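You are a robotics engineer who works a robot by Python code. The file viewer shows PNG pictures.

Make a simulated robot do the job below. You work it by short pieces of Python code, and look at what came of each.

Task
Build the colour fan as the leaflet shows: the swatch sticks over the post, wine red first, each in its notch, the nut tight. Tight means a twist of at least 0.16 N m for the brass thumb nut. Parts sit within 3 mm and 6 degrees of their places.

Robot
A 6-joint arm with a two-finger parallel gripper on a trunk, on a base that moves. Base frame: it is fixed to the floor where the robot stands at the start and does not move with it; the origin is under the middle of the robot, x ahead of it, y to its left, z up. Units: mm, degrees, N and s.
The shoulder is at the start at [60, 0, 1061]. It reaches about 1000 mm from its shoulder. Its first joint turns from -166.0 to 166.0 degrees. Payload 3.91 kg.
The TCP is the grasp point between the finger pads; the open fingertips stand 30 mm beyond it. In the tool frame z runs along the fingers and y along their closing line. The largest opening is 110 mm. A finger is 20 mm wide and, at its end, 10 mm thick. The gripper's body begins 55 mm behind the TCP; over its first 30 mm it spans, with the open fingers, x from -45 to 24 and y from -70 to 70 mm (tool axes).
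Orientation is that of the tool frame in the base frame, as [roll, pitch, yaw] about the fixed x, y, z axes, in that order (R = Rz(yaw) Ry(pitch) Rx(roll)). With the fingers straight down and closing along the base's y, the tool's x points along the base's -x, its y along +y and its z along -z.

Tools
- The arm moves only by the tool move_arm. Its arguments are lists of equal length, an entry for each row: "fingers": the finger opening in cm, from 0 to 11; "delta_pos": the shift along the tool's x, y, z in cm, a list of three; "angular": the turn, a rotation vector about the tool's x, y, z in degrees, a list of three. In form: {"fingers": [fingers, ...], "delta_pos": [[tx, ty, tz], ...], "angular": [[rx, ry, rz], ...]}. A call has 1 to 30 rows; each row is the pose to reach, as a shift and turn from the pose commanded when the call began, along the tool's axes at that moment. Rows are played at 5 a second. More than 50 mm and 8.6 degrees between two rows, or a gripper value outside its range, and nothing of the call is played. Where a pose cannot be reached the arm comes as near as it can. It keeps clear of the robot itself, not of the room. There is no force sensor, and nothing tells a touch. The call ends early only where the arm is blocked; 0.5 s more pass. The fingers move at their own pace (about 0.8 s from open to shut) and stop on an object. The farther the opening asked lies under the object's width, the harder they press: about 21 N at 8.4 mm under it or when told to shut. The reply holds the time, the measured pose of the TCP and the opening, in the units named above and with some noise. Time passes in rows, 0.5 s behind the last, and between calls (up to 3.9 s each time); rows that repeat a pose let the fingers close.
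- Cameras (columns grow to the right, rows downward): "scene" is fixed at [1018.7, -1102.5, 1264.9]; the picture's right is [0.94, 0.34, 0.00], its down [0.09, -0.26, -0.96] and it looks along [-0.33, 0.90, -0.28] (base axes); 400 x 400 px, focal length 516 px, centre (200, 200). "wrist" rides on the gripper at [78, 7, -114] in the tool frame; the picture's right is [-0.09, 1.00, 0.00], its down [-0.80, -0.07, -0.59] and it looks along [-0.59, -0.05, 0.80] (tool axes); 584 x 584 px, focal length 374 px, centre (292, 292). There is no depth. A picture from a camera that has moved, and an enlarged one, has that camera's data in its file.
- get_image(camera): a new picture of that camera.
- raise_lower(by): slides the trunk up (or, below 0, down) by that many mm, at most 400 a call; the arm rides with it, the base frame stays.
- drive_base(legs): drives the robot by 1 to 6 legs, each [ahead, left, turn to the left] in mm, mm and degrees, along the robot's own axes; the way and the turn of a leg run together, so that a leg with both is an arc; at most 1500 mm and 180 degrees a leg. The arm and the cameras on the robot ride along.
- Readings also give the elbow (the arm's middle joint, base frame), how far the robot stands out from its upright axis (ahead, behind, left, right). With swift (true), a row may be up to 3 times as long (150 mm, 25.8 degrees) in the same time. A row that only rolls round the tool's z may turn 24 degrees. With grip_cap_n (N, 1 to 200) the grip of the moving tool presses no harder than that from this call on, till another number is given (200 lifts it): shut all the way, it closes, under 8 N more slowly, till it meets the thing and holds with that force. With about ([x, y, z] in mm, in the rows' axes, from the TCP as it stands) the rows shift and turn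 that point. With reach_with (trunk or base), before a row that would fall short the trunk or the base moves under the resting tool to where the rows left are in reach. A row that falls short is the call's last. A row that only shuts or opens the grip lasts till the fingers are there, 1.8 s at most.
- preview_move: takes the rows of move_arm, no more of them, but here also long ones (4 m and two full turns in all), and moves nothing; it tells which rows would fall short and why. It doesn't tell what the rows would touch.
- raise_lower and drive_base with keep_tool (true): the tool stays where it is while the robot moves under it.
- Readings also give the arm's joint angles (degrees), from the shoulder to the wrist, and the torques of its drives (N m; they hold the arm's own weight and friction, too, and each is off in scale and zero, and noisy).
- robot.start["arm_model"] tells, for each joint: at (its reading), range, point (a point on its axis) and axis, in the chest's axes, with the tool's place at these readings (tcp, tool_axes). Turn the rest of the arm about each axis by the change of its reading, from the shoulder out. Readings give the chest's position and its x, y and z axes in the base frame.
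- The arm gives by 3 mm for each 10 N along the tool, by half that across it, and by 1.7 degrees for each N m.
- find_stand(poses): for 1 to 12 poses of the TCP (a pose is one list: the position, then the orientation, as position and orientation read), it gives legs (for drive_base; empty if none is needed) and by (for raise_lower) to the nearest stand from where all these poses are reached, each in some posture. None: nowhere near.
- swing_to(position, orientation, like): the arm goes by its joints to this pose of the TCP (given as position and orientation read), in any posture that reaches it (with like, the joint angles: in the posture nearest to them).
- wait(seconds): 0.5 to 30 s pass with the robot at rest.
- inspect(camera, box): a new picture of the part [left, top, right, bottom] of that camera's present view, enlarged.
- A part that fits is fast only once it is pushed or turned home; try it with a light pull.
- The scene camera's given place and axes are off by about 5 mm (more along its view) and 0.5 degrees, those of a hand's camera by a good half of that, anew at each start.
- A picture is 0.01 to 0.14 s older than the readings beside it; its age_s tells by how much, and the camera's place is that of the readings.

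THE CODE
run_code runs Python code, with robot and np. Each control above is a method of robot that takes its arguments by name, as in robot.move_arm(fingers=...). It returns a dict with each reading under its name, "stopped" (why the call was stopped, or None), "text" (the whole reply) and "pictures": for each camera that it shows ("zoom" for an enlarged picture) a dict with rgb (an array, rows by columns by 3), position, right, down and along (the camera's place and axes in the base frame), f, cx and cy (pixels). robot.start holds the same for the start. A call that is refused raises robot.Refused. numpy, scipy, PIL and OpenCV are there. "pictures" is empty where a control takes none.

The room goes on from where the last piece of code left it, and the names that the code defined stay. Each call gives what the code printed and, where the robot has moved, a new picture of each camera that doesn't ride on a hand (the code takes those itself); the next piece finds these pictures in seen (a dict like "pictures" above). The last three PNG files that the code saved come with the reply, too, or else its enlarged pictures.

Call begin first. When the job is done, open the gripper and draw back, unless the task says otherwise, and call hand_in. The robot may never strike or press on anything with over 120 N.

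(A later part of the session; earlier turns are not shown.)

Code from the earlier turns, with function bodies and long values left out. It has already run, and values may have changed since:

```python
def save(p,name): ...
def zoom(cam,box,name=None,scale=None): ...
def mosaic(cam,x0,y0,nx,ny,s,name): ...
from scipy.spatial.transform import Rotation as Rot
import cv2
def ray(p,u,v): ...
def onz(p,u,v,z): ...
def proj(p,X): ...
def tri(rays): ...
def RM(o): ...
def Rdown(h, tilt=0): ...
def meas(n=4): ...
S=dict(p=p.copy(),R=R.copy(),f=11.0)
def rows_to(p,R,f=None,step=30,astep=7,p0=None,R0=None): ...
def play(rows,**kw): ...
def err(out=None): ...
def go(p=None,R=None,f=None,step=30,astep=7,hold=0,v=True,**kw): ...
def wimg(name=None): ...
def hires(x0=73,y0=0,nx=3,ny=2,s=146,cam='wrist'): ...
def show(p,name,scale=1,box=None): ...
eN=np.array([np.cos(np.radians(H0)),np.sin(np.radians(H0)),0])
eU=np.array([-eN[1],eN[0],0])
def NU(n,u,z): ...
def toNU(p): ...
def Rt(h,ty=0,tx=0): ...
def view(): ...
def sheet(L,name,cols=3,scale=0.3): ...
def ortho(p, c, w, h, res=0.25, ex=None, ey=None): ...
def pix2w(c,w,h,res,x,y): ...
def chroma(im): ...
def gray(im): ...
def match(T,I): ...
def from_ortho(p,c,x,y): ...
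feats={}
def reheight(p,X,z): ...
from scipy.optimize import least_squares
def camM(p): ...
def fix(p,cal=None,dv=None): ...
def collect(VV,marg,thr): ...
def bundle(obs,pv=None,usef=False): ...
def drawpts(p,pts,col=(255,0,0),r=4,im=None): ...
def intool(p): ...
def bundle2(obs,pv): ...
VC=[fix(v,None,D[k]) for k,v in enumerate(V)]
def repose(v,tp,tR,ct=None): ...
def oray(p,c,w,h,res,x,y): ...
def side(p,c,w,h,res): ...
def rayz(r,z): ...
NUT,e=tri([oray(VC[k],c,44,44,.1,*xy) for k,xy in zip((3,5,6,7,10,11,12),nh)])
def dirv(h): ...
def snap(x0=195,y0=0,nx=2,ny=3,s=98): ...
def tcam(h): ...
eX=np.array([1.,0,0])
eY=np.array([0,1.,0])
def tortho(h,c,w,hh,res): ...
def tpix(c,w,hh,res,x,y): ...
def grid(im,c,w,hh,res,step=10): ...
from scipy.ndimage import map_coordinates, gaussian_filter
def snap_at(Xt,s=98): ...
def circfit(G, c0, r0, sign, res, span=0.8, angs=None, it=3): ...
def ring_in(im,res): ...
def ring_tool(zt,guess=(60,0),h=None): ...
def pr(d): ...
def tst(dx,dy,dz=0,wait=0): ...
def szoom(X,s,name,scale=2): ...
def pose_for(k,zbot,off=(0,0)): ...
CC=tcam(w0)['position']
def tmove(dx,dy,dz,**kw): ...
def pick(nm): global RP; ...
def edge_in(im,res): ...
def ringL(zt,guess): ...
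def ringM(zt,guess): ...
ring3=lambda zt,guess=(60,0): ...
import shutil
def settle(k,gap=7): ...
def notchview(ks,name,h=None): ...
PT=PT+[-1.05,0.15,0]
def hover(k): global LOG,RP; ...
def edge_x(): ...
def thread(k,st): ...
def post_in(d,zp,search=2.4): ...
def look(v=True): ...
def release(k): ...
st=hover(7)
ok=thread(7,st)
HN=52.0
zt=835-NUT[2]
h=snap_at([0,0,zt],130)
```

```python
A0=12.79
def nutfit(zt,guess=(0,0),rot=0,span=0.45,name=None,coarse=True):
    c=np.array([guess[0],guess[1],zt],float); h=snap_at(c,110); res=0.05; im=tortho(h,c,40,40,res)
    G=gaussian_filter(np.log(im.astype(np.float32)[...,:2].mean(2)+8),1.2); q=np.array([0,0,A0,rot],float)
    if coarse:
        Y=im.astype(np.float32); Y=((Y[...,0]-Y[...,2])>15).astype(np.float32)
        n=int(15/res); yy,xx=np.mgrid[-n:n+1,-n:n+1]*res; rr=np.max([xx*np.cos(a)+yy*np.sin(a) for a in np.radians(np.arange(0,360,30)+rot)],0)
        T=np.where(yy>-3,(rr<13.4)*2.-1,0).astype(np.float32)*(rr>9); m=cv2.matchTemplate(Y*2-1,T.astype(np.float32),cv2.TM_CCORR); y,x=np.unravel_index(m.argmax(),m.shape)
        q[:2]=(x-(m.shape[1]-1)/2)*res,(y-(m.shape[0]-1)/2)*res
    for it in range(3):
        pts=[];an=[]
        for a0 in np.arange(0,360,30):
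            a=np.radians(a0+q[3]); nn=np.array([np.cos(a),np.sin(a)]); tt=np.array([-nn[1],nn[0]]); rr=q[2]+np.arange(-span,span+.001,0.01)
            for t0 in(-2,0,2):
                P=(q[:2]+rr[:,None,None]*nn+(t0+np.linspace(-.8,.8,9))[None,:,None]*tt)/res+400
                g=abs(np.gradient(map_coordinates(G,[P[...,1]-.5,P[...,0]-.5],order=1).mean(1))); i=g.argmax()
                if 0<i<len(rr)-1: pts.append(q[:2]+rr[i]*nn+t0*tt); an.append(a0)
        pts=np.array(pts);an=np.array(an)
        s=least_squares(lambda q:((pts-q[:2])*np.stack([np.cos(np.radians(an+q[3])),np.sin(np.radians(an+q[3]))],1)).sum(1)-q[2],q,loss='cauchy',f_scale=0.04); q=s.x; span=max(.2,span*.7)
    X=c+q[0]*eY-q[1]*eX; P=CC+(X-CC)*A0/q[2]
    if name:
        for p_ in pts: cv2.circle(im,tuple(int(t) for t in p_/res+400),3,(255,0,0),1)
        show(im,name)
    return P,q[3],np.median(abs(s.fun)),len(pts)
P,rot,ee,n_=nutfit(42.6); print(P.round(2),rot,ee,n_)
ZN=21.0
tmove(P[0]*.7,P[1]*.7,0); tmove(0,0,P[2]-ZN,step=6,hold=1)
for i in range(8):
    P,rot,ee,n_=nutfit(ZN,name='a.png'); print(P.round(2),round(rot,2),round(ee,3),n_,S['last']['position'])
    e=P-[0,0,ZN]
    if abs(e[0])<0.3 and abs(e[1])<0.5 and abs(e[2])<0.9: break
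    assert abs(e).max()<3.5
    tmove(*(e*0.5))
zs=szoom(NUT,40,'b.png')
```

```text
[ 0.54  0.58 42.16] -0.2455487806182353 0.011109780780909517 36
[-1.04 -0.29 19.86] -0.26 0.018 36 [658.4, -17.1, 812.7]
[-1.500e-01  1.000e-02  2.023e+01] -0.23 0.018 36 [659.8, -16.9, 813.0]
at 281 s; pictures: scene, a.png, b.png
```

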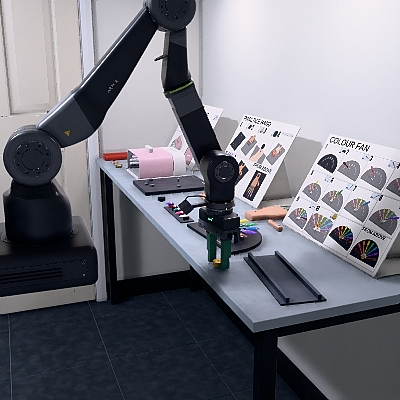

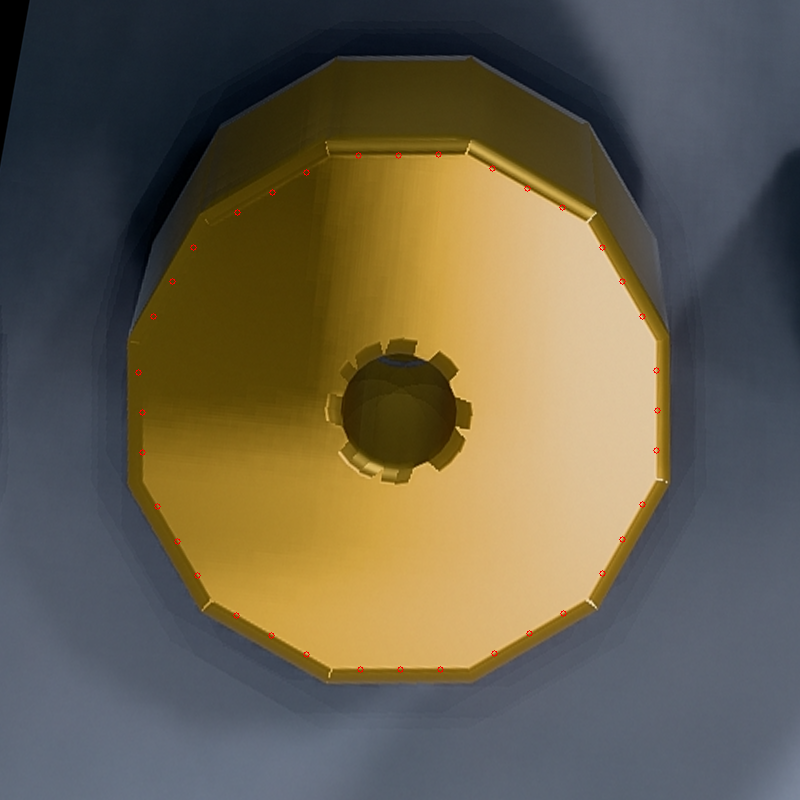

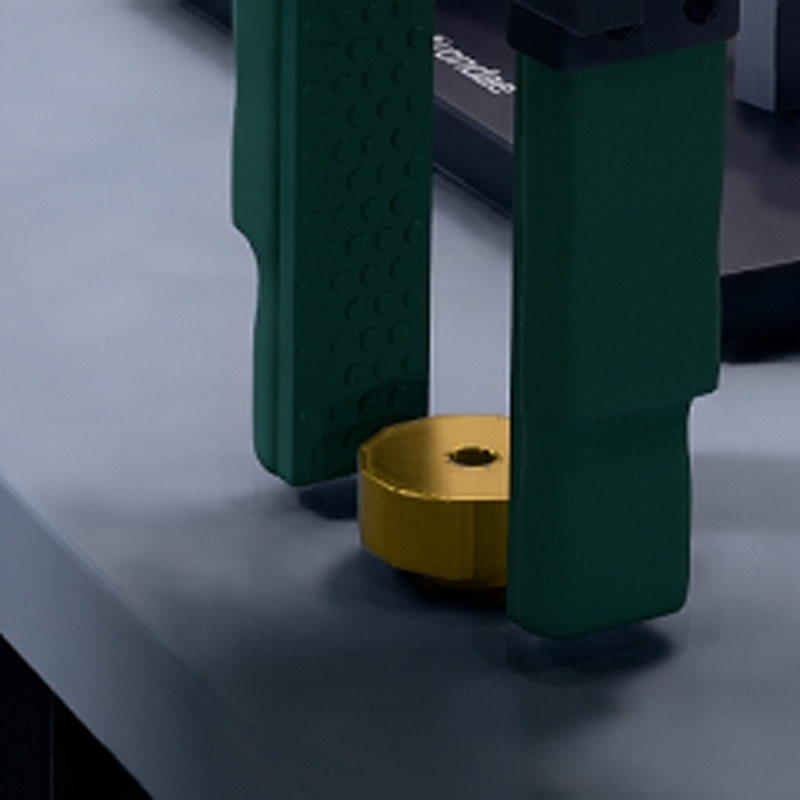

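```python
o=go(f=0,hold=2); 
P,rot,ee,n_=nutfit(20.2,coarse=False); print(P.round(2),round(rot,2),round(ee,3),n_)
tmove(0,0,-10,step=5); go([S['p'][0],S['p'][1],885],step=15,hold=1)
P,rot,ee,n_=nutfit(20.2,coarse=False,name='a.png'); print(P.round(2),round(rot,2),round(ee,3),n_); NP=P.copy()
go(R=Rt(110),astep=20,hold=1)
zs=szoom(S['p']-[0,0,30],30,'b.png')
print(S['last']['text'])
```

```text
at [660.2, -17.1, 813.5] [179.9, 0.0, -128.1] err [ 0.29 -0.56 -0.9 ] [ 0.06  0.08 -0.1 ] 25.9 t 282.8
[-0.3   0.   20.97] 0.34 0.009 32
at [659.0, -18.6, 883.3] [179.8, 0.0, -128.1] err [-0.91 -2.06 -1.7 ] [ 0.12  0.16 -0.1 ] 25.9 t 285.2
[-3.200e-01  1.000e-02  2.096e+01] 0.26 0.013 35
at [660.1, -18.0, 883.3] [179.9, 0.1, -70.2] err [ 0.19 -1.46 -1.7 ] [ 0.06  0.13 -0.2 ] 25.9 t 286.4
clock: 286.4
position: [660.1, -18.0, 883.3]
orientation: [179.9, 0.1, -70.2]
gripper_width: 25.9
joint angles: [2.9, 41.3, 0.0, 105.3, 0.1, 33.4, -73.3]
joint torques: [-1.89, -20.13, 0.29, -2.98, -0.72, 0.17, 0.33]
elbow: [495.5, -57.5, 1419.2]
joints allow a turn about the tool's z of: [240.0, -100.0]
trunk travel left (down, up): [-476.0, 64.0]
robot x, y, heading: [253.3, -240.6, 39.4]
stands out: [521.0, 280.0, 280.0, 280.0]
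chest position: [252.5, -242.8, 1061.3]
chest axes: [[0.7715, 0.6362, -0.0011], [-0.6362, 0.7715, 0.0002], [0.001, 0.0006, 1.0]]
at 286 s; pictures: scene, a.png, b.png
```

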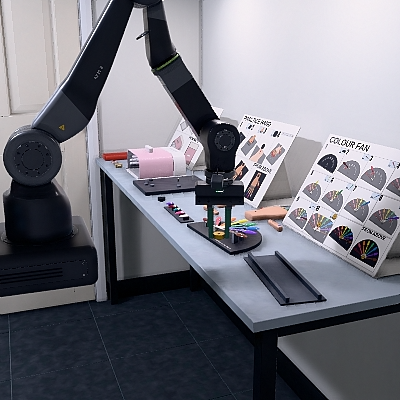

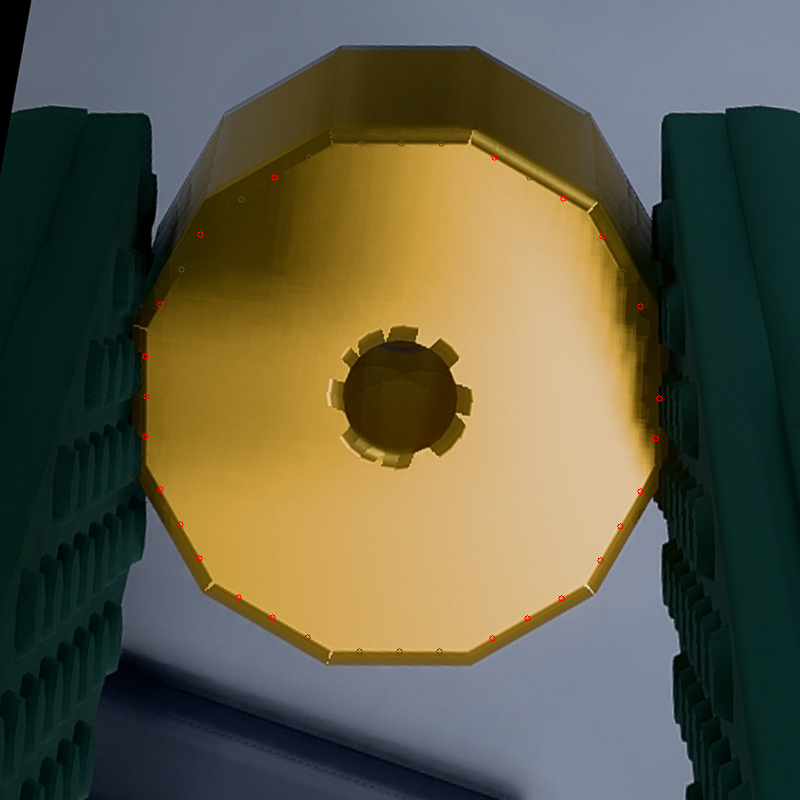

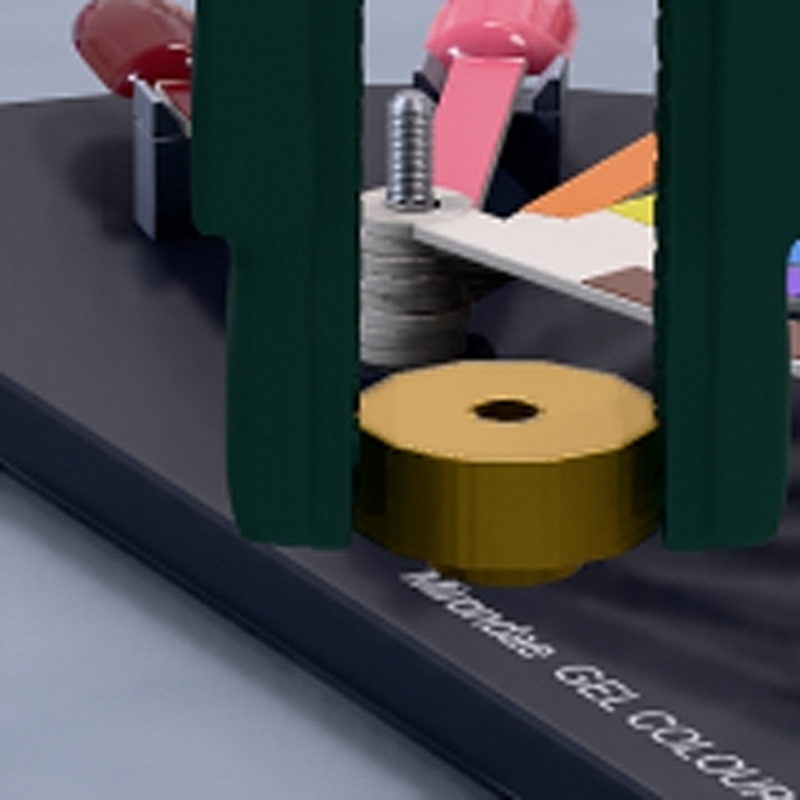

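```python
PT0=PT-[-1.05,0.15,0]; HB=14.05
TX=[feats['t%d'%i]['X'] for i in range(5)]
TT=[gray(ortho(VC[1],X,16,9,0.125)) for X in TX]
def loc():
    o=S['last']; Rm=RM(o['orientation']); tp=np.array(o['position'])-(PT-PT0)
    Xt=Rm.T@(TX[2]-tp); h=snap_at(Xt,210); c=fix(h)
    Rc=camM(c)@camM(tcam(h)).T; Rm=Rot.from_matrix([Rm,Rc,S['R']]).mean().as_matrix()
    def cam(x):
        R_=Rot.from_euler('z',x[3],degrees=True).as_matrix()@Rm; t=tcam(h); q=dict(t); q.update(position=tp+x[:3]+R_@t['position'],right=R_@t['right'],down=R_@t['down'],along=R_@t['along']); return q,R_
    x=np.zeros(4)
    for it in range(2):
        q,_=cam(x); ob=[]
        for X,T in zip(TX,TT):
            dx,dy,s=match(T,gray(ortho(q,X,24,17,0.125)))
            if s>0.85: ob.append((X,proj(q,X-eU*dx/8-eN*dy/8)))
        assert len(ob)>=3,len(ob)
        s=least_squares(lambda x:np.r_[np.concatenate([proj(cam(x)[0],X)-uv for X,uv in ob])/0.2,x[:3]/1.5,x[3]/1.0],x); x=s.x
    q,R_=cam(x); post=R_.T@(PT0-(tp+x[:3]))
    return post,x,len(ob),float(abs(s.fun[:-4]).max()*0.2)
go([PT[0],PT[1],905],Rt(HN))
go([PT[0],PT[1],898],hold=1)
post,x,n_,r_=loc(); print(post.round(2),x.round(2),n_,r_)
h=snap_at(post,80); im=tortho(h,post,24,24,0.04); cv2.circle(im,(300,300),int(1.52/.04),(255,0,0),1); show(im,'a.png')
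h=hires(0,0,3,2,194); show(h,'b.png',0.7)
```

```text
at [592.2, 158.6, 904.1] [179.9, 0.1, -128.0] err [ 0.96 -2.04 -0.9 ] [0.14 0.02 0.  ] 25.9 t 288.7
at [591.9, 159.9, 898.2] [179.7, 0.1, -127.8] err [ 0.66 -0.74  0.2 ] [0.26 0.18 0.2 ] 25.9 t 289.5
[-0.14  1.12 67.08] [ 0.22 -0.18 -0.83 -0.24] 5 0.022673257926214774
at 289 s; pictures: scene, a.png, b.png
```

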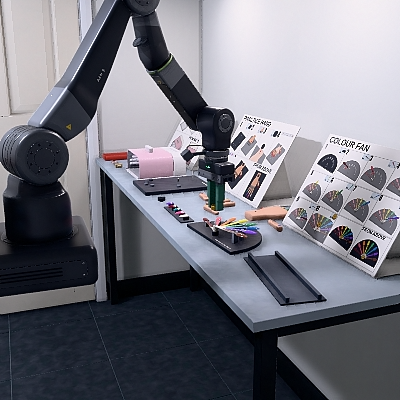

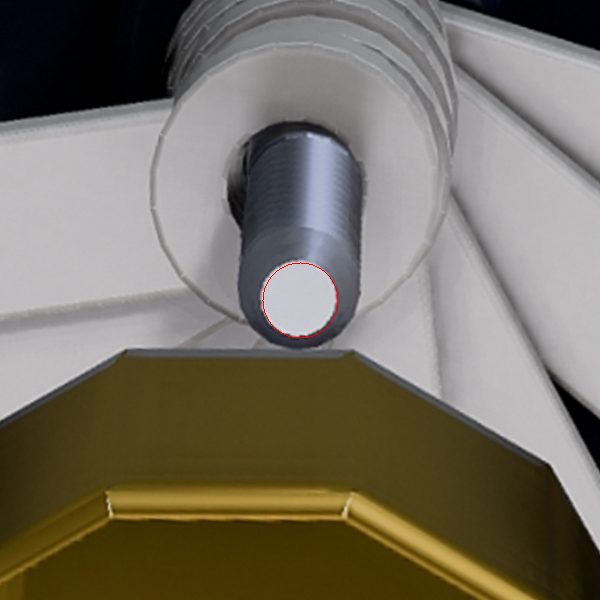

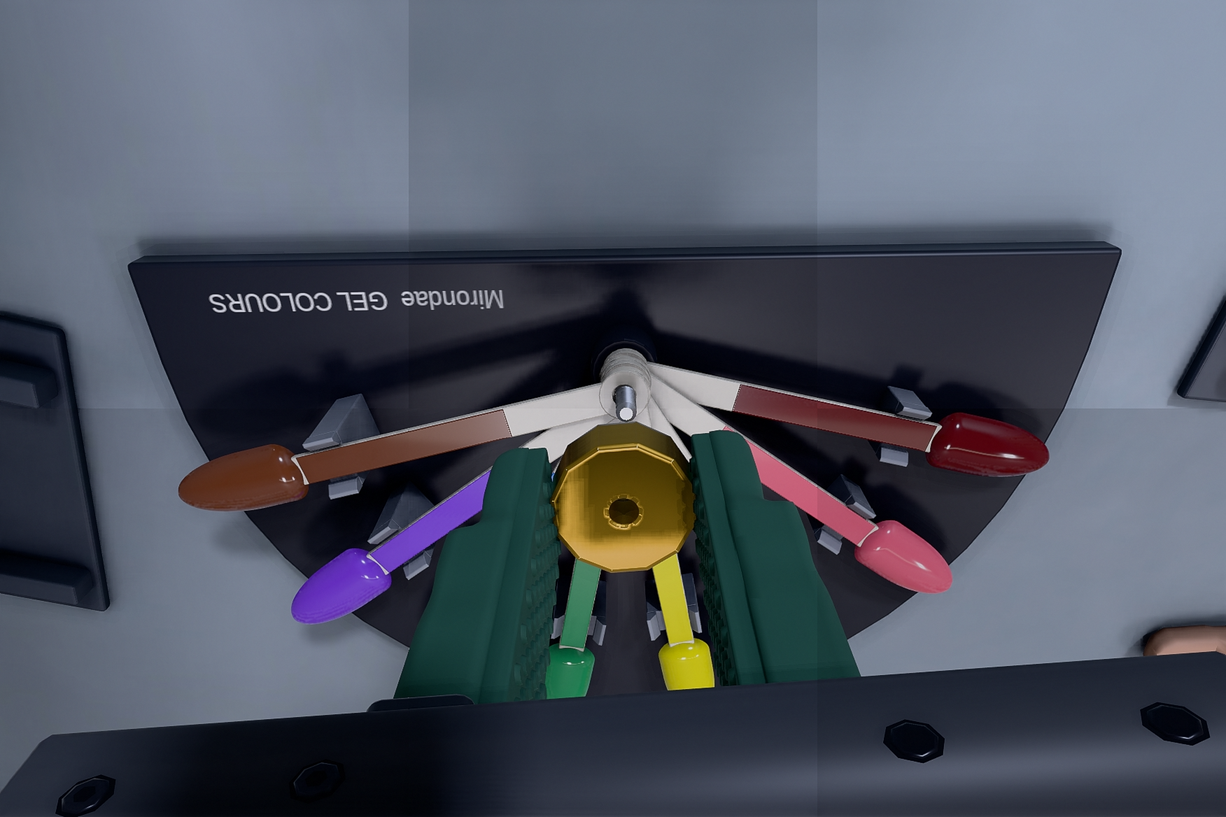

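```python
def nlook(fit=False):
    post,x,n_,r_=loc(); e=post-NP-[0,0,HB]; o=S['last']
    s='e (%.2f %.2f) gap %.2f | cmd z %.2f  cmdgap %.2f res %.2f tq %s'%(*e,S['p'][2],S['p'][2]-PT[2]-NP[2]-HB,r_,o['joint torques'])
    if fit:
        P,rot,ee,n_=nutfit(NP[2],NP[:2],coarse=False); s+=' nut %s rot %.1f'%(P.round(2),rot)
    print(s); return e
e=nlook()
tmove(e[0]*.7,e[1]*.7,e[2]-8,step=10); e=nlook()
tmove(e[0]*.55,e[1]*.55,e[2]-2.5); e=nlook()
for i in range(8):
    if np.hypot(*e[:2])<0.4: break
    tmove(e[0]*.5,e[1]*.5,0); e=nlook()
zs=szoom(PT,30,'b.png')
```

```text
e (0.17 1.10) gap 32.08 | cmd z 898.00  cmdgap 32.71 res 0.02 tq [-1.79, -21.81, 0.22, -3.98, -0.77, 0.21, 0.32]
e (-0.74 -0.62) gap 8.09 | cmd z 873.92  cmdgap 8.63 res 0.03 tq [-1.27, -22.62, 0.21, -3.19, -0.76, 0.06, 0.3]
e (1.47 0.06) gap 2.73 | cmd z 868.33  cmdgap 3.04 res 0.03 tq [-1.66, -22.64, 0.36, -3.19, -0.85, 0.06, 0.34]
e (0.85 -0.02) gap 2.02 | cmd z 868.33  cmdgap 3.04 res 0.02 tq [-1.2, -22.34, 0.27, -3.23, -0.73, 0.02, 0.29]
e (0.31 0.08) gap 3.21 | cmd z 868.33  cmdgap 3.04 res 0.02 tq [-1.4, -22.37, 0.15, -3.28, -0.73, 0.22, 0.34]
at 292 s; pictures: scene, b.png
```

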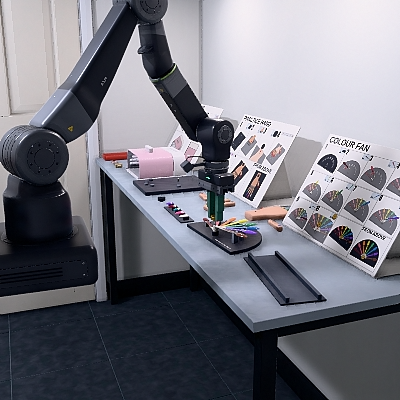

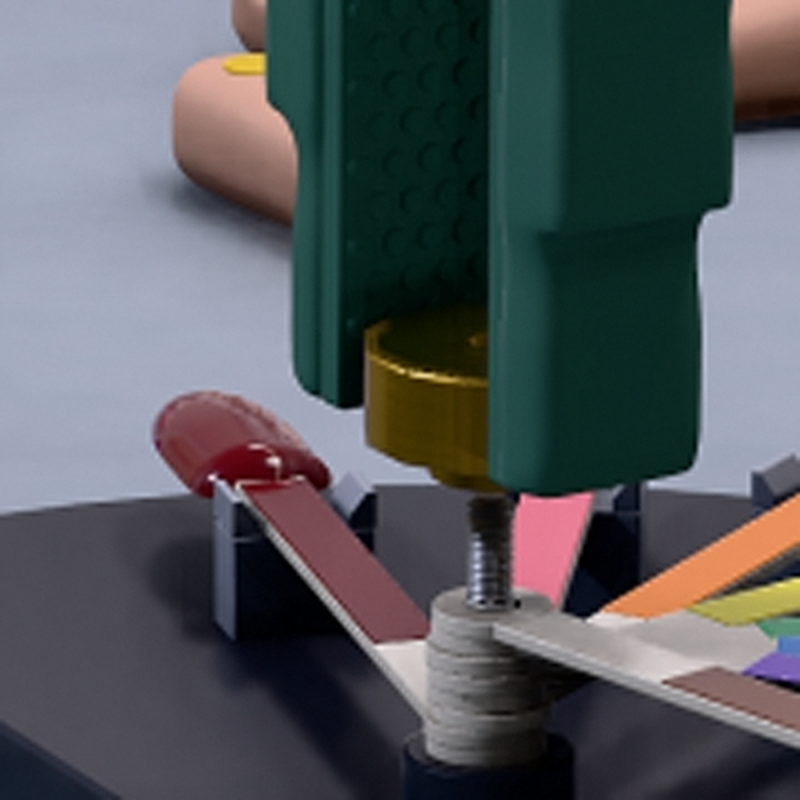

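```python
for i in range(20):
    m=np.hypot(*e[:2]); dz=1.2 if m<0.6 else 0
    tmove(e[0]*.5,e[1]*.5,dz); e=nlook(True)
    cg=S['p'][2]-PT[2]-NP[2]-HB
    if e[2]-cg>1.6 or e[2]<-10: break
zs=szoom(PT,30,'b.png')
```

```text
e (-0.33 0.18) gap 2.07 | cmd z 867.13  cmdgap 1.84 res 0.02 tq [-1.43, -22.15, 0.28, -3.24, -0.74, 0.04, 0.31] nut [-0.95 -0.09 21.91] rot 0.4
e (-0.36 -0.59) gap 1.04 | cmd z 865.93  cmdgap 0.64 res 0.02 tq [-1.74, -22.33, 0.16, -3.64, -0.82, 0.07, 0.32] nut [-0.95 -0.09 21.92] rot 0.3
e (-0.27 -0.65) gap 1.14 | cmd z 865.93  cmdgap 0.64 res 0.03 tq [-1.19, -22.71, 0.33, -3.67, -0.68, 0.13, 0.32] nut [-0.97 -0.09 21.94] rot 0.3
e (-0.25 -0.62) gap 1.16 | cmd z 865.93  cmdgap 0.64 res 0.03 tq [-1.35, -22.63, 0.28, -3.48, -0.76, 0.16, 0.3] nut [-0.94 -0.09 21.9 ] rot 0.2
e (-0.25 -0.61) gap 1.17 | cmd z 865.93  cmdgap 0.64 res 0.03 tq [-1.26, -22.58, 0.36, -3.43, -0.74, 0.16, 0.31] nut [-0.95 -0.09 21.91] rot 0.2
e (-0.37 0.88) gap 0.35 | cmd z 865.93  cmdgap 0.64 res 0.02 tq [-1.28, -22.33, 0.36, -3.19, -0.65, 0.06, 0.31] nut [-0.98 -0.08 21.96] rot 0.3
e (-0.36 0.23) gap 0.31 | cmd z 865.93  cmdgap 0.64 res 0.02 tq [-1.66, -22.81, 0.25, -3.77, -0.75, 0.19, 0.35] nut [-0.95 -0.08 21.91] rot 0.3
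e (0.11 0.03) gap -1.34 | cmd z 864.73  cmdgap -0.56 res 0.01 tq [-1.64, -22.09, 0.32, -3.67, -0.79, 0.06, 0.33] nut [-0.97 -0.08 21.95] rot 0.3
e (-0.32 0.04) gap -2.11 | cmd z 863.53  cmdgap -1.76 res 0.03 tq [-1.33, -22.46, 0.43, -3.28, -0.73, 0.08, 0.3] nut [-0.96 -0.09 21.93] rot 0.3
e (-0.10 0.53) gap -3.18 | cmd z 862.33  cmdgap -2.96 res 0.02 tq [-0.96, -22.65, 0.49, -3.8, -0.74, 0.15, 0.28] nut [-0.99 -0.08 21.98] rot 0.2
e (-0.26 -0.19) gap -4.49 | cmd z 861.13  cmdgap -4.16 res 0.02 tq [-1.71, -22.19, 0.27, -3.68, -0.79, 0.15, 0.34] nut [-0.96 -0.08 21.93] rot 0.3
e (-0.36 -0.40) gap -5.61 | cmd z 859.93  cmdgap -5.36 res 0.03 tq [-2.44, -22.31, 0.18, -3.68, -0.52, 0.17, 0.3] nut [-0.99 -0.1  21.94] rot 0.3
e (-0.21 0.02) gap -7.35 | cmd z 858.73  cmdgap -6.56 res 0.02 tq [-1.81, -23.85, 0.26, -4.48, -0.73, -0.27, 0.32] nut [-0.73 -0.09 21.88] rot 2.0
e (-0.16 0.03) gap -7.39 | cmd z 857.53  cmdgap -7.76 res 0.02 tq [-0.77, -21.51, 0.13, -3.68, -0.88, -0.24, 0.39] nut [-0.73 -0.08 21.93] rot 2.3
e (0.42 0.01) gap -7.44 | cmd z 856.33  cmdgap -8.96 res 0.01 tq [-1.9, -20.31, 0.43, -4.41, -0.72, -0.62, 0.35] nut [ 1.46  0.06 18.22] rot 6.1
e (0.46 0.01) gap -7.56 | cmd z 855.13  cmdgap -10.16 res 0.01 tq [-1.69, -18.24, 0.23, -1.42, -0.34, -0.03, 0.35] nut [ 1.41  0.04 18.3 ] rot 6.0
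at 299 s; pictures: scene, b.png
```

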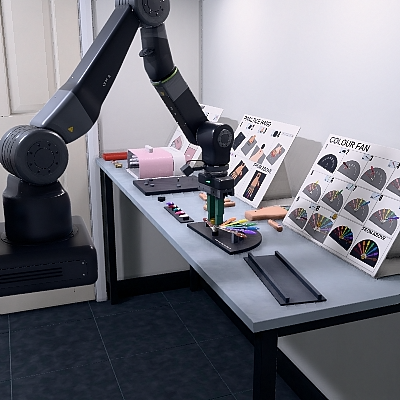

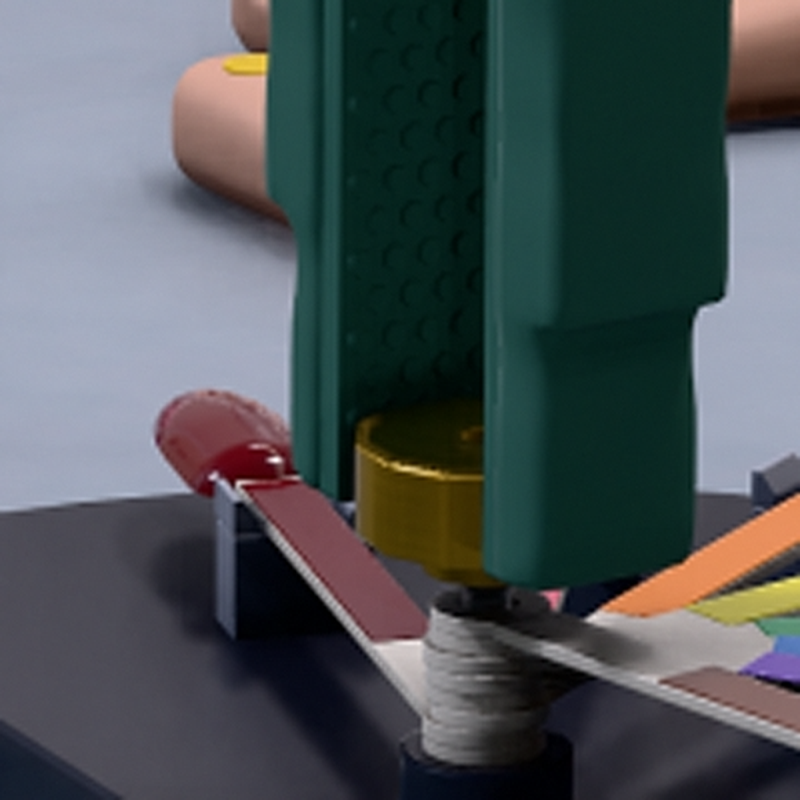

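```python
tmove(0,0,-1.6); e=nlook()
P,rot,ee,n_=nutfit(NP[2],NP[:2],rot=5,coarse=False,name='a.png'); print(P.round(2),rot,ee,n_,S['last']['gripper_width'])
zs=szoom(PT,30,'b.png')
```

```text
e (0.47 -0.00) gap -7.52 | cmd z 856.73  cmdgap -8.56 res 0.01 tq [-2.56, -20.25, 0.24, -3.14, -0.25, -0.18, 0.33]
[ 1.47  0.07 18.2 ] 6.238737461751715 0.05128341983878215 33 25.5
at 300 s; pictures: scene, a.png, b.png
```

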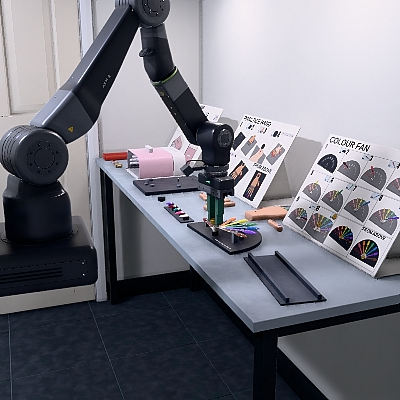

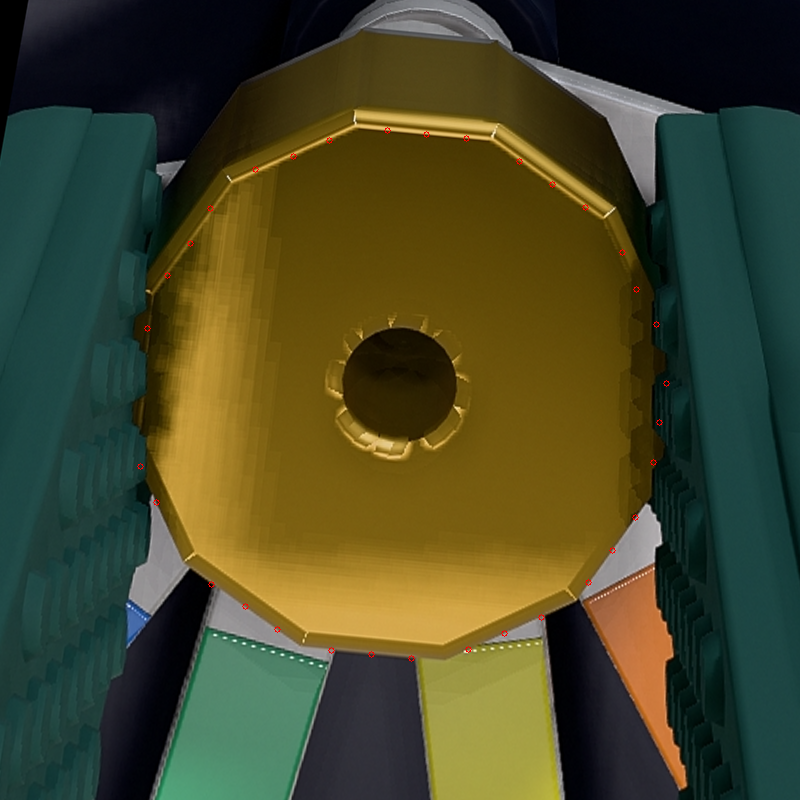

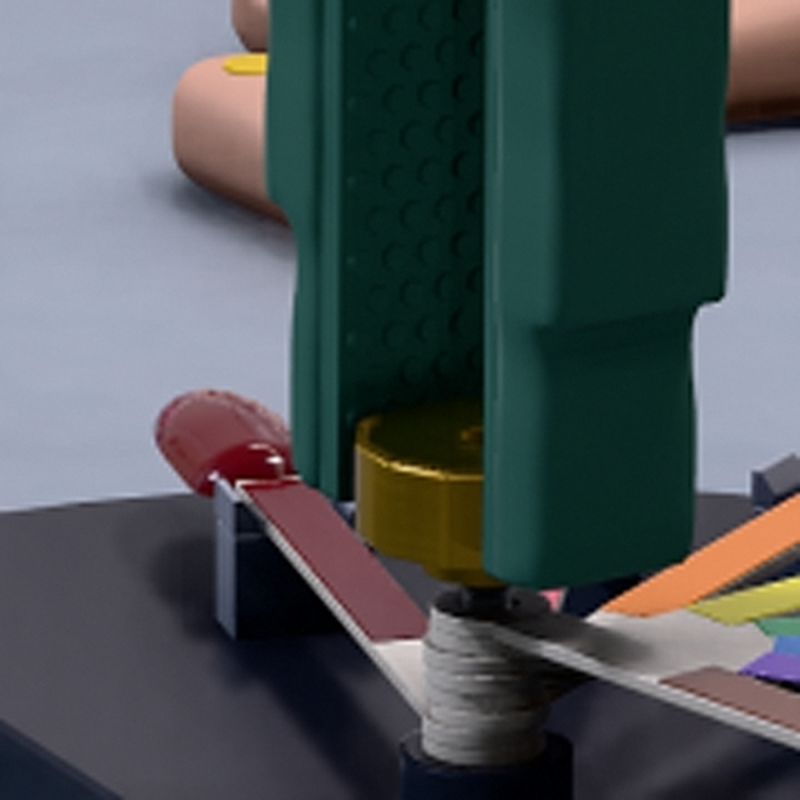

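```python
def head(): 
    x=-S['R'][:,0]; return np.degrees(np.arctan2(x[1],x[0]))
def turn(deg,dz=0,astep=12,hold=0):
    # clockwise from above, about the tool's z
    n=int(np.ceil(abs(deg)/astep)); p0,R0=S['p'].copy(),S['R'].copy(); per=int(170//(abs(deg)/n)); rows=[]
    for i in range(n):
        t=(i+1)/n; rows.append((p0-[0,0,dz*t],R0@Rot.from_euler('z',deg*t,degrees=True).as_matrix(),S['f']))
    rows+=[rows[-1]]*hold
    dp=[(R0.T@(p-p0)/10).tolist() for p,R,f in rows]
    o=None
    for k in range(0,len(rows),min(per,30)):
        o=play(rows[k:k+min(per,30)])
        if o['stopped']: break
    return o
def st_(tag=''):
    o=S['last']; print(tag,'h %.1f'%head(),'pos',o['position'],'yaw',o['orientation'][2],'j7',o['joint angles'][6],'w',o['gripper_width'],'tq',o['joint torques'],'err',err()[0])
def sz(): return zoom('scene',[203,208,231,236])['rgb']
L=[sz()]; st_()
for i in range(3):
    turn(55,0.2); st_(); L.append(sz())
sheet(L,'b.png',4,1)
P,rot,ee,n_=nutfit(NP[2],(0.2,0),rot=0,coarse=False,name='a.png'); print(P.round(2),rot,ee,n_)
```

```text
h 52.0 pos [590.1, 159.5, 856.7] yaw -127.9 j7 7.0 w 25.5 tq [-2.56, -20.25, 0.24, -3.14, -0.25, -0.18, 0.33] err [-1.52 -1.49 -0.03]
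 h -3.0 pos [590.2, 159.2, 856.6] yaw 177.2 j7 61.8 w 25.5 tq [0.04, -22.12, 0.25, -3.94, -0.9, -0.22, 0.31] err [-1.42 -1.79  0.07]
 h -58.0 pos [590.0, 159.0, 856.5] yaw 122.1 j7 117.5 w 25.5 tq [-2.12, -21.31, 0.52, -3.86, -0.54, -0.11, 0.32] err [-1.62 -1.99  0.17]
 h -113.0 pos [589.8, 159.2, 856.3] yaw 66.9 j7 172.6 w 25.5 tq [-1.49, -21.07, 0.18, -3.72, -0.38, -0.63, 0.28] err [-1.82 -1.79  0.17]
[ 4.800e-01 -2.000e-02  2.092e+01] 6.018055605215895 0.06527023563031609 36
at 304 s; pictures: scene, b.png, a.png
```

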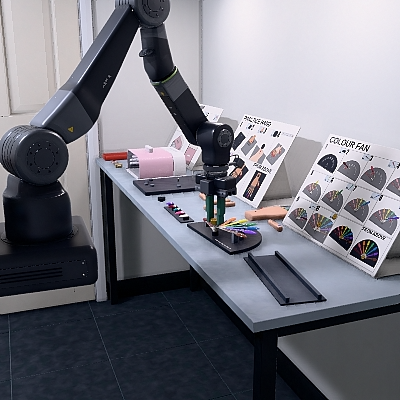

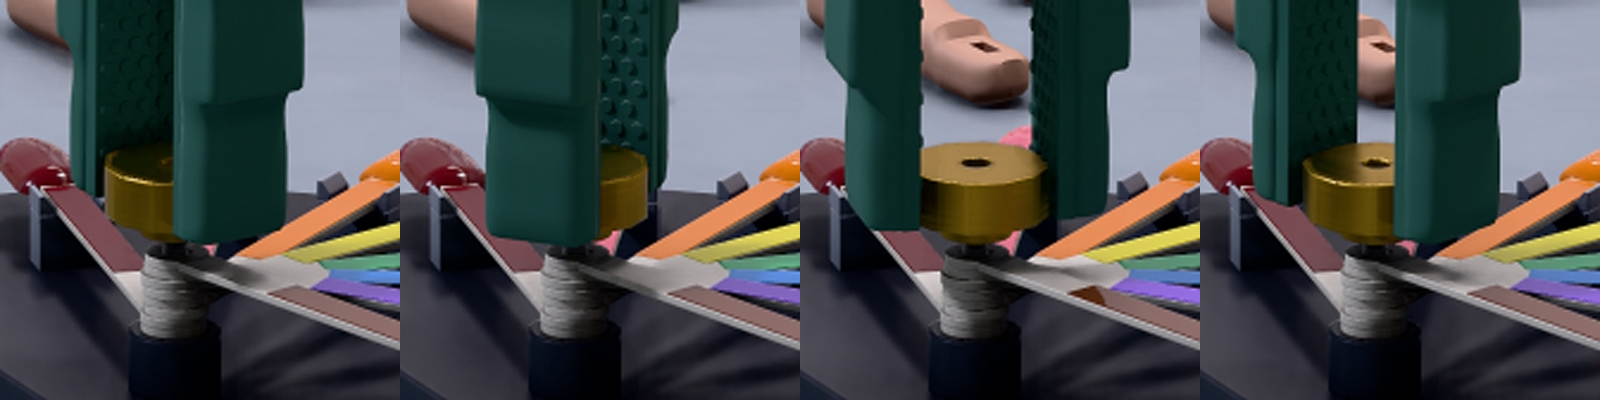

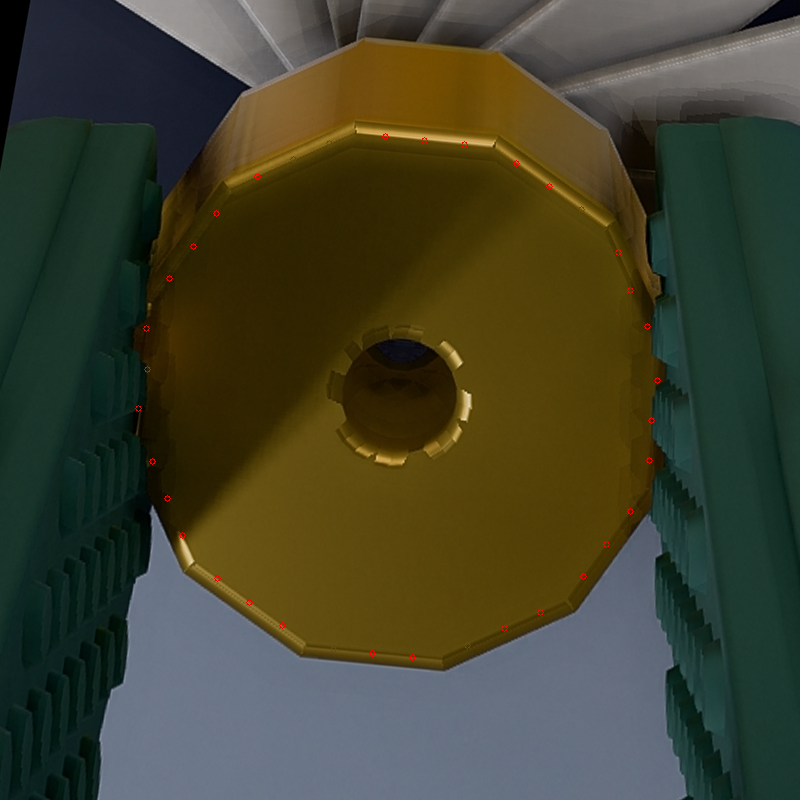

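```python
go(f=3.8,hold=1,v=False); st_()
turn(-174,0,astep=20,hold=1); st_()
def nstate(name=None):
    post,x,n_,r_=loc()
    P,rot,ee,n_=nutfit(NZ[0]-0,(post[0],post[1]),rot=0,coarse=True,name=name)
    # height from the line of sight, given that the nut is on the post's axis
    k=(post[0]-CC[0])/(P[0]-CC[0]); z=CC[2]+(P[2]-CC[2])*k
    print('post',post.round(2),'board yaw %.2f'%x[3],'nut',P.round(2),'rot %.1f'%rot,'res %.3f'%ee,'nut top above post top: %.2f (size) %.2f (sight)'%(post[2]-P[2],post[2]-z))
    return post,P,rot,z
NZ=[21.0]
post,P,rot,z=nstate('a.png')
zs=szoom(PT,30,'b.png')
```

```text
h -113.0 pos [591.4, 161.6, 856.8] yaw 66.9 j7 172.5 w 38.3 tq [-1.29, -23.02, 0.15, -3.03, -0.71, -0.01, 0.26] err [-0.22  0.61  0.67]
 h 61.0 pos [590.7, 161.1, 856.1] yaw -118.9 j7 -1.7 w 38.3 tq [-1.04, -23.05, 0.19, -3.19, -0.71, 0.13, 0.36] err [-0.92  0.11 -0.03]
post [-0.39  0.57 25.41] board yaw 0.09 nut [-0.53  0.44 19.84] rot 0.2 res 0.020 nut top above post top: 5.57 (size) 5.82 (sight)
at 307 s; pictures: scene, a.png, b.png
```

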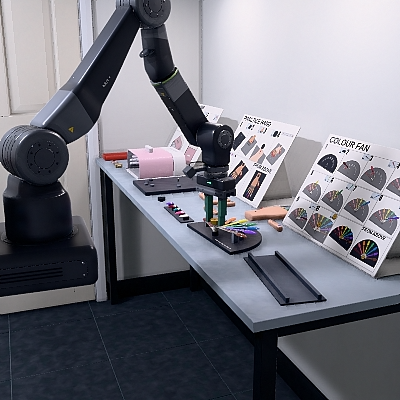

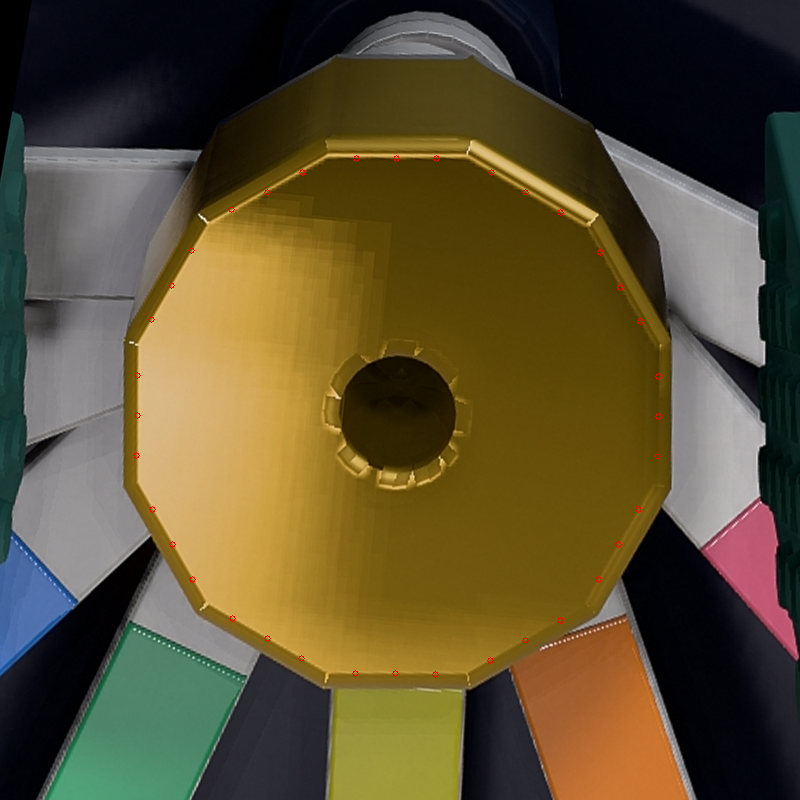

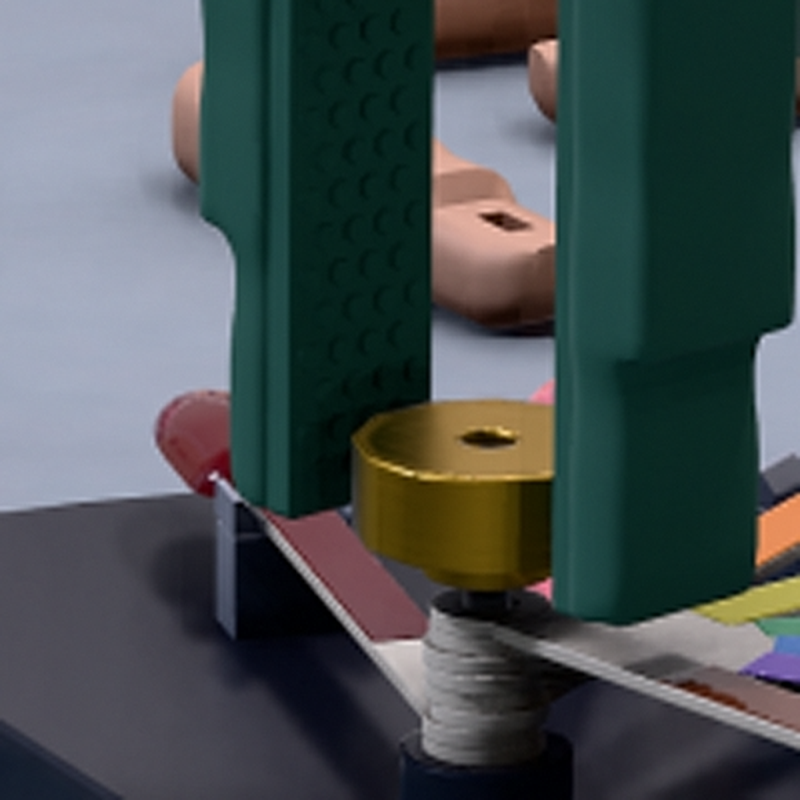

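```python
def tq(n=4):
    v=[S['last']['joint torques'][6]]+[robot.wait(seconds=0.5)['joint torques'][6] for i in range(n-1)]; return np.mean(v)
def regrip(post,z,rot,ztop=21.0):
    tmove(post[0]*.5,post[1]*.5,(z-ztop))
    h=head()-rot; hs=h+30*np.floor((224-h)/30)
    turn(head()-hs,0,astep=20,hold=1); t0=tq(4)
    go(f=0,hold=1,v=False); print('grip at h %.1f'%hs,'w',S['last']['gripper_width'],'free tq %.3f'%t0,'held tq %.3f'%tq(3)); return hs
def nrot(guess=0):
    P,rot,ee,n_=nutfit(21,(0,0),rot=guess,coarse=False,span=0.6); return rot,P
def stroke(hs,pitch,step=40,lim=0.43,hend=-109):
    h=hs; r0=0
    while h>hend+1:
        a=min(step,h-hend); o=turn(a,pitch*a/360); h-=a; t=tq(2); r0,P=nrot(r0)
        print('h %.0f tq %.3f w %.1f nut rot %.1f'%(h,t,o['gripper_width'],r0),P.round(1),'err',err()[0],err()[1][2])
        if o['stopped'] or abs(t-0.31)>lim-0.31 or r0<-5: print('rise'); return h,False
    return h,True
hs=regrip(post,z,rot); h_,free=stroke(hs,1.1)
zs=szoom(PT,30,'b.png')
```

```text
grip at h 210.8 w 26.3 free tq 0.330 held tq 0.320
h 171 tq 0.335 w 25.3 nut rot -1.2 [ 0.3 -0.2 19.5] err [-0.06 -0.5  -0.32] 0.3
h 131 tq 0.355 w 25.3 nut rot -2.2 [ 1.3 -0.1 17.4] err [-0.06 -1.9  -0.5 ] -0.1
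h 91 tq 0.290 w 25.3 nut rot 1.9 [-1.  -0.1 22.5] err [-0.96 -2.1  -0.07] 0.1
h 51 tq 0.285 w 25.3 nut rot -4.0 [-1.   0.1 22.6] err [-1.26 -1.    0.65] 0.1
h 11 tq 0.285 w 25.3 nut rot -3.0 [-0.2  0.  20.9] err [-1.76 -0.5   0.17] 0.0
h -29 tq 0.330 w 25.3 nut rot -3.4 [-0.3  0.1 20.8] err [-2.46  0.9   0.69] -0.1
h -69 tq 0.275 w 25.3 nut rot -6.5 [-0.2  0.  20.9] err [-1.26  0.1  -0.68] 0.0
rise
at 325 s; pictures: scene, b.png
```

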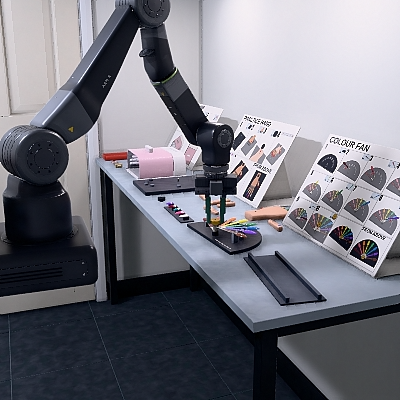

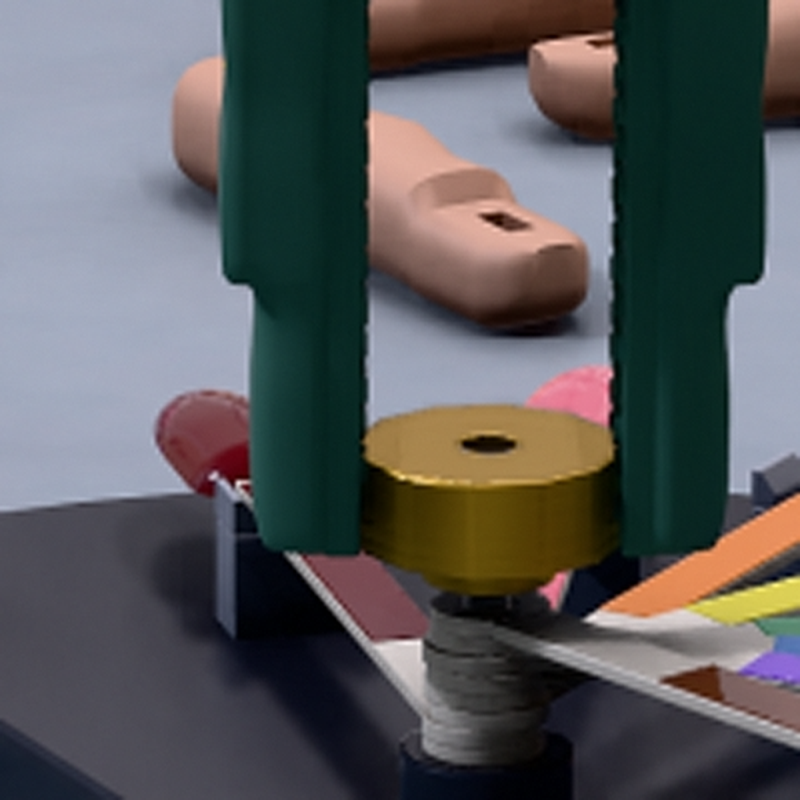

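```python
def nrot(guess=0,c=(0,0),z=21,coarse=False,name=None):
    # robust turn of the nut in the tool frame, from the edges' directions
    cc=np.array([c[0],c[1],z],float); h=snap_at(cc,110); res=0.05; im=tortho(h,cc,40,40,res)
    G=gaussian_filter(np.log(im.astype(np.float32)[...,:2].mean(2)+8),1.5); gy,gx=np.gradient(G)
    yy,xx=(np.mgrid[:800,:800]+.5-400)*res; rr=np.hypot(xx,yy); ph=np.arctan2(gy,gx); mag=np.minimum(np.hypot(gx,gy),0.05)
    M=(rr>11.6)&(rr<14.6)&(abs(xx)<10.5)&(abs(np.cos(ph-np.arctan2(yy,xx)))>0.9)
    a=np.degrees(np.angle((mag[M]**2*np.exp(12j*ph[M])).sum()))/12
    if name: show(im,name,0.7)
    return a+30*np.round((guess-a)/30)
def stroke(hs,pitch,step=40,lim=0.1,hend=-109,r0=0):
    h=hs
    while h>hend+1:
        a=min(step,h-hend); o=turn(a,pitch*a/360); h-=a; t=tq(3); r0=nrot(r0)
        print('h %.0f tq %.3f w %.1f nut rot %.1f'%(h,t,o['gripper_width'],r0),'err',err()[0],err()[1][2])
        if o['stopped'] or abs(t-0.31)>lim or r0<-11: print('rise'); return h,False,r0
    return h,True,r0
def back(h,r0):
    go(f=3.8,hold=1,v=False); r0=nrot(r0); hf=h-r0; ht=hf+30*np.round((52-hf)/30)
    turn(h-ht,0,astep=20,hold=1); return nstate('a.png')
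h_,free,r0=stroke(-69.2,0.8,r0=-6.5)
post,P,rot,z=back(h_,r0)
hs=regrip(post,z,rot); h_,free,r0=stroke(hs,0.8,step=55)
if free: post,P,rot,z=back(h_,r0)
zs=szoom(PT,30,'b.png')
```

```text
h -109 tq 0.343 w 25.3 nut rot -6.6 err [-0.26  0.9   0.2 ] -0.1
post [-0.06  0.   26.2 ] board yaw 0.06 nut [-0.29 -0.12 21.39] rot -0.3 res 0.018 nut top above post top: 4.81 (size) 5.22 (sight)
grip at h 197.5 w 26.1 free tq 0.323 held tq 0.320
h 143 tq 0.350 w 26.1 nut rot 0.6 err [ 0.42 -0.62  0.9 ] -0.11
h 88 tq 0.263 w 25.2 nut rot 5.3 err [0.12 0.08 0.83] -0.21
h 33 tq 0.333 w 25.1 nut rot 5.7 err [ 0.32 -0.12  0.85] -0.21
h -22 tq 0.340 w 25.1 nut rot 5.9 err [-1.48 -0.42  0.07] -0.01
h -77 tq 0.343 w 25.1 nut rot 5.6 err [-1.78 -0.62  0.09] -0.01
h -109 tq 0.337 w 25.1 nut rot 6.5 err [-1.98 -0.62  0.06] -0.4
post [-0.39 -0.37 26.33] board yaw 0.10 nut [-0.45 -0.51 22.06] rot -0.0 res 0.021 nut top above post top: 4.27 (size) 4.37 (sight)
at 354 s; pictures: scene, a.png, b.png
```

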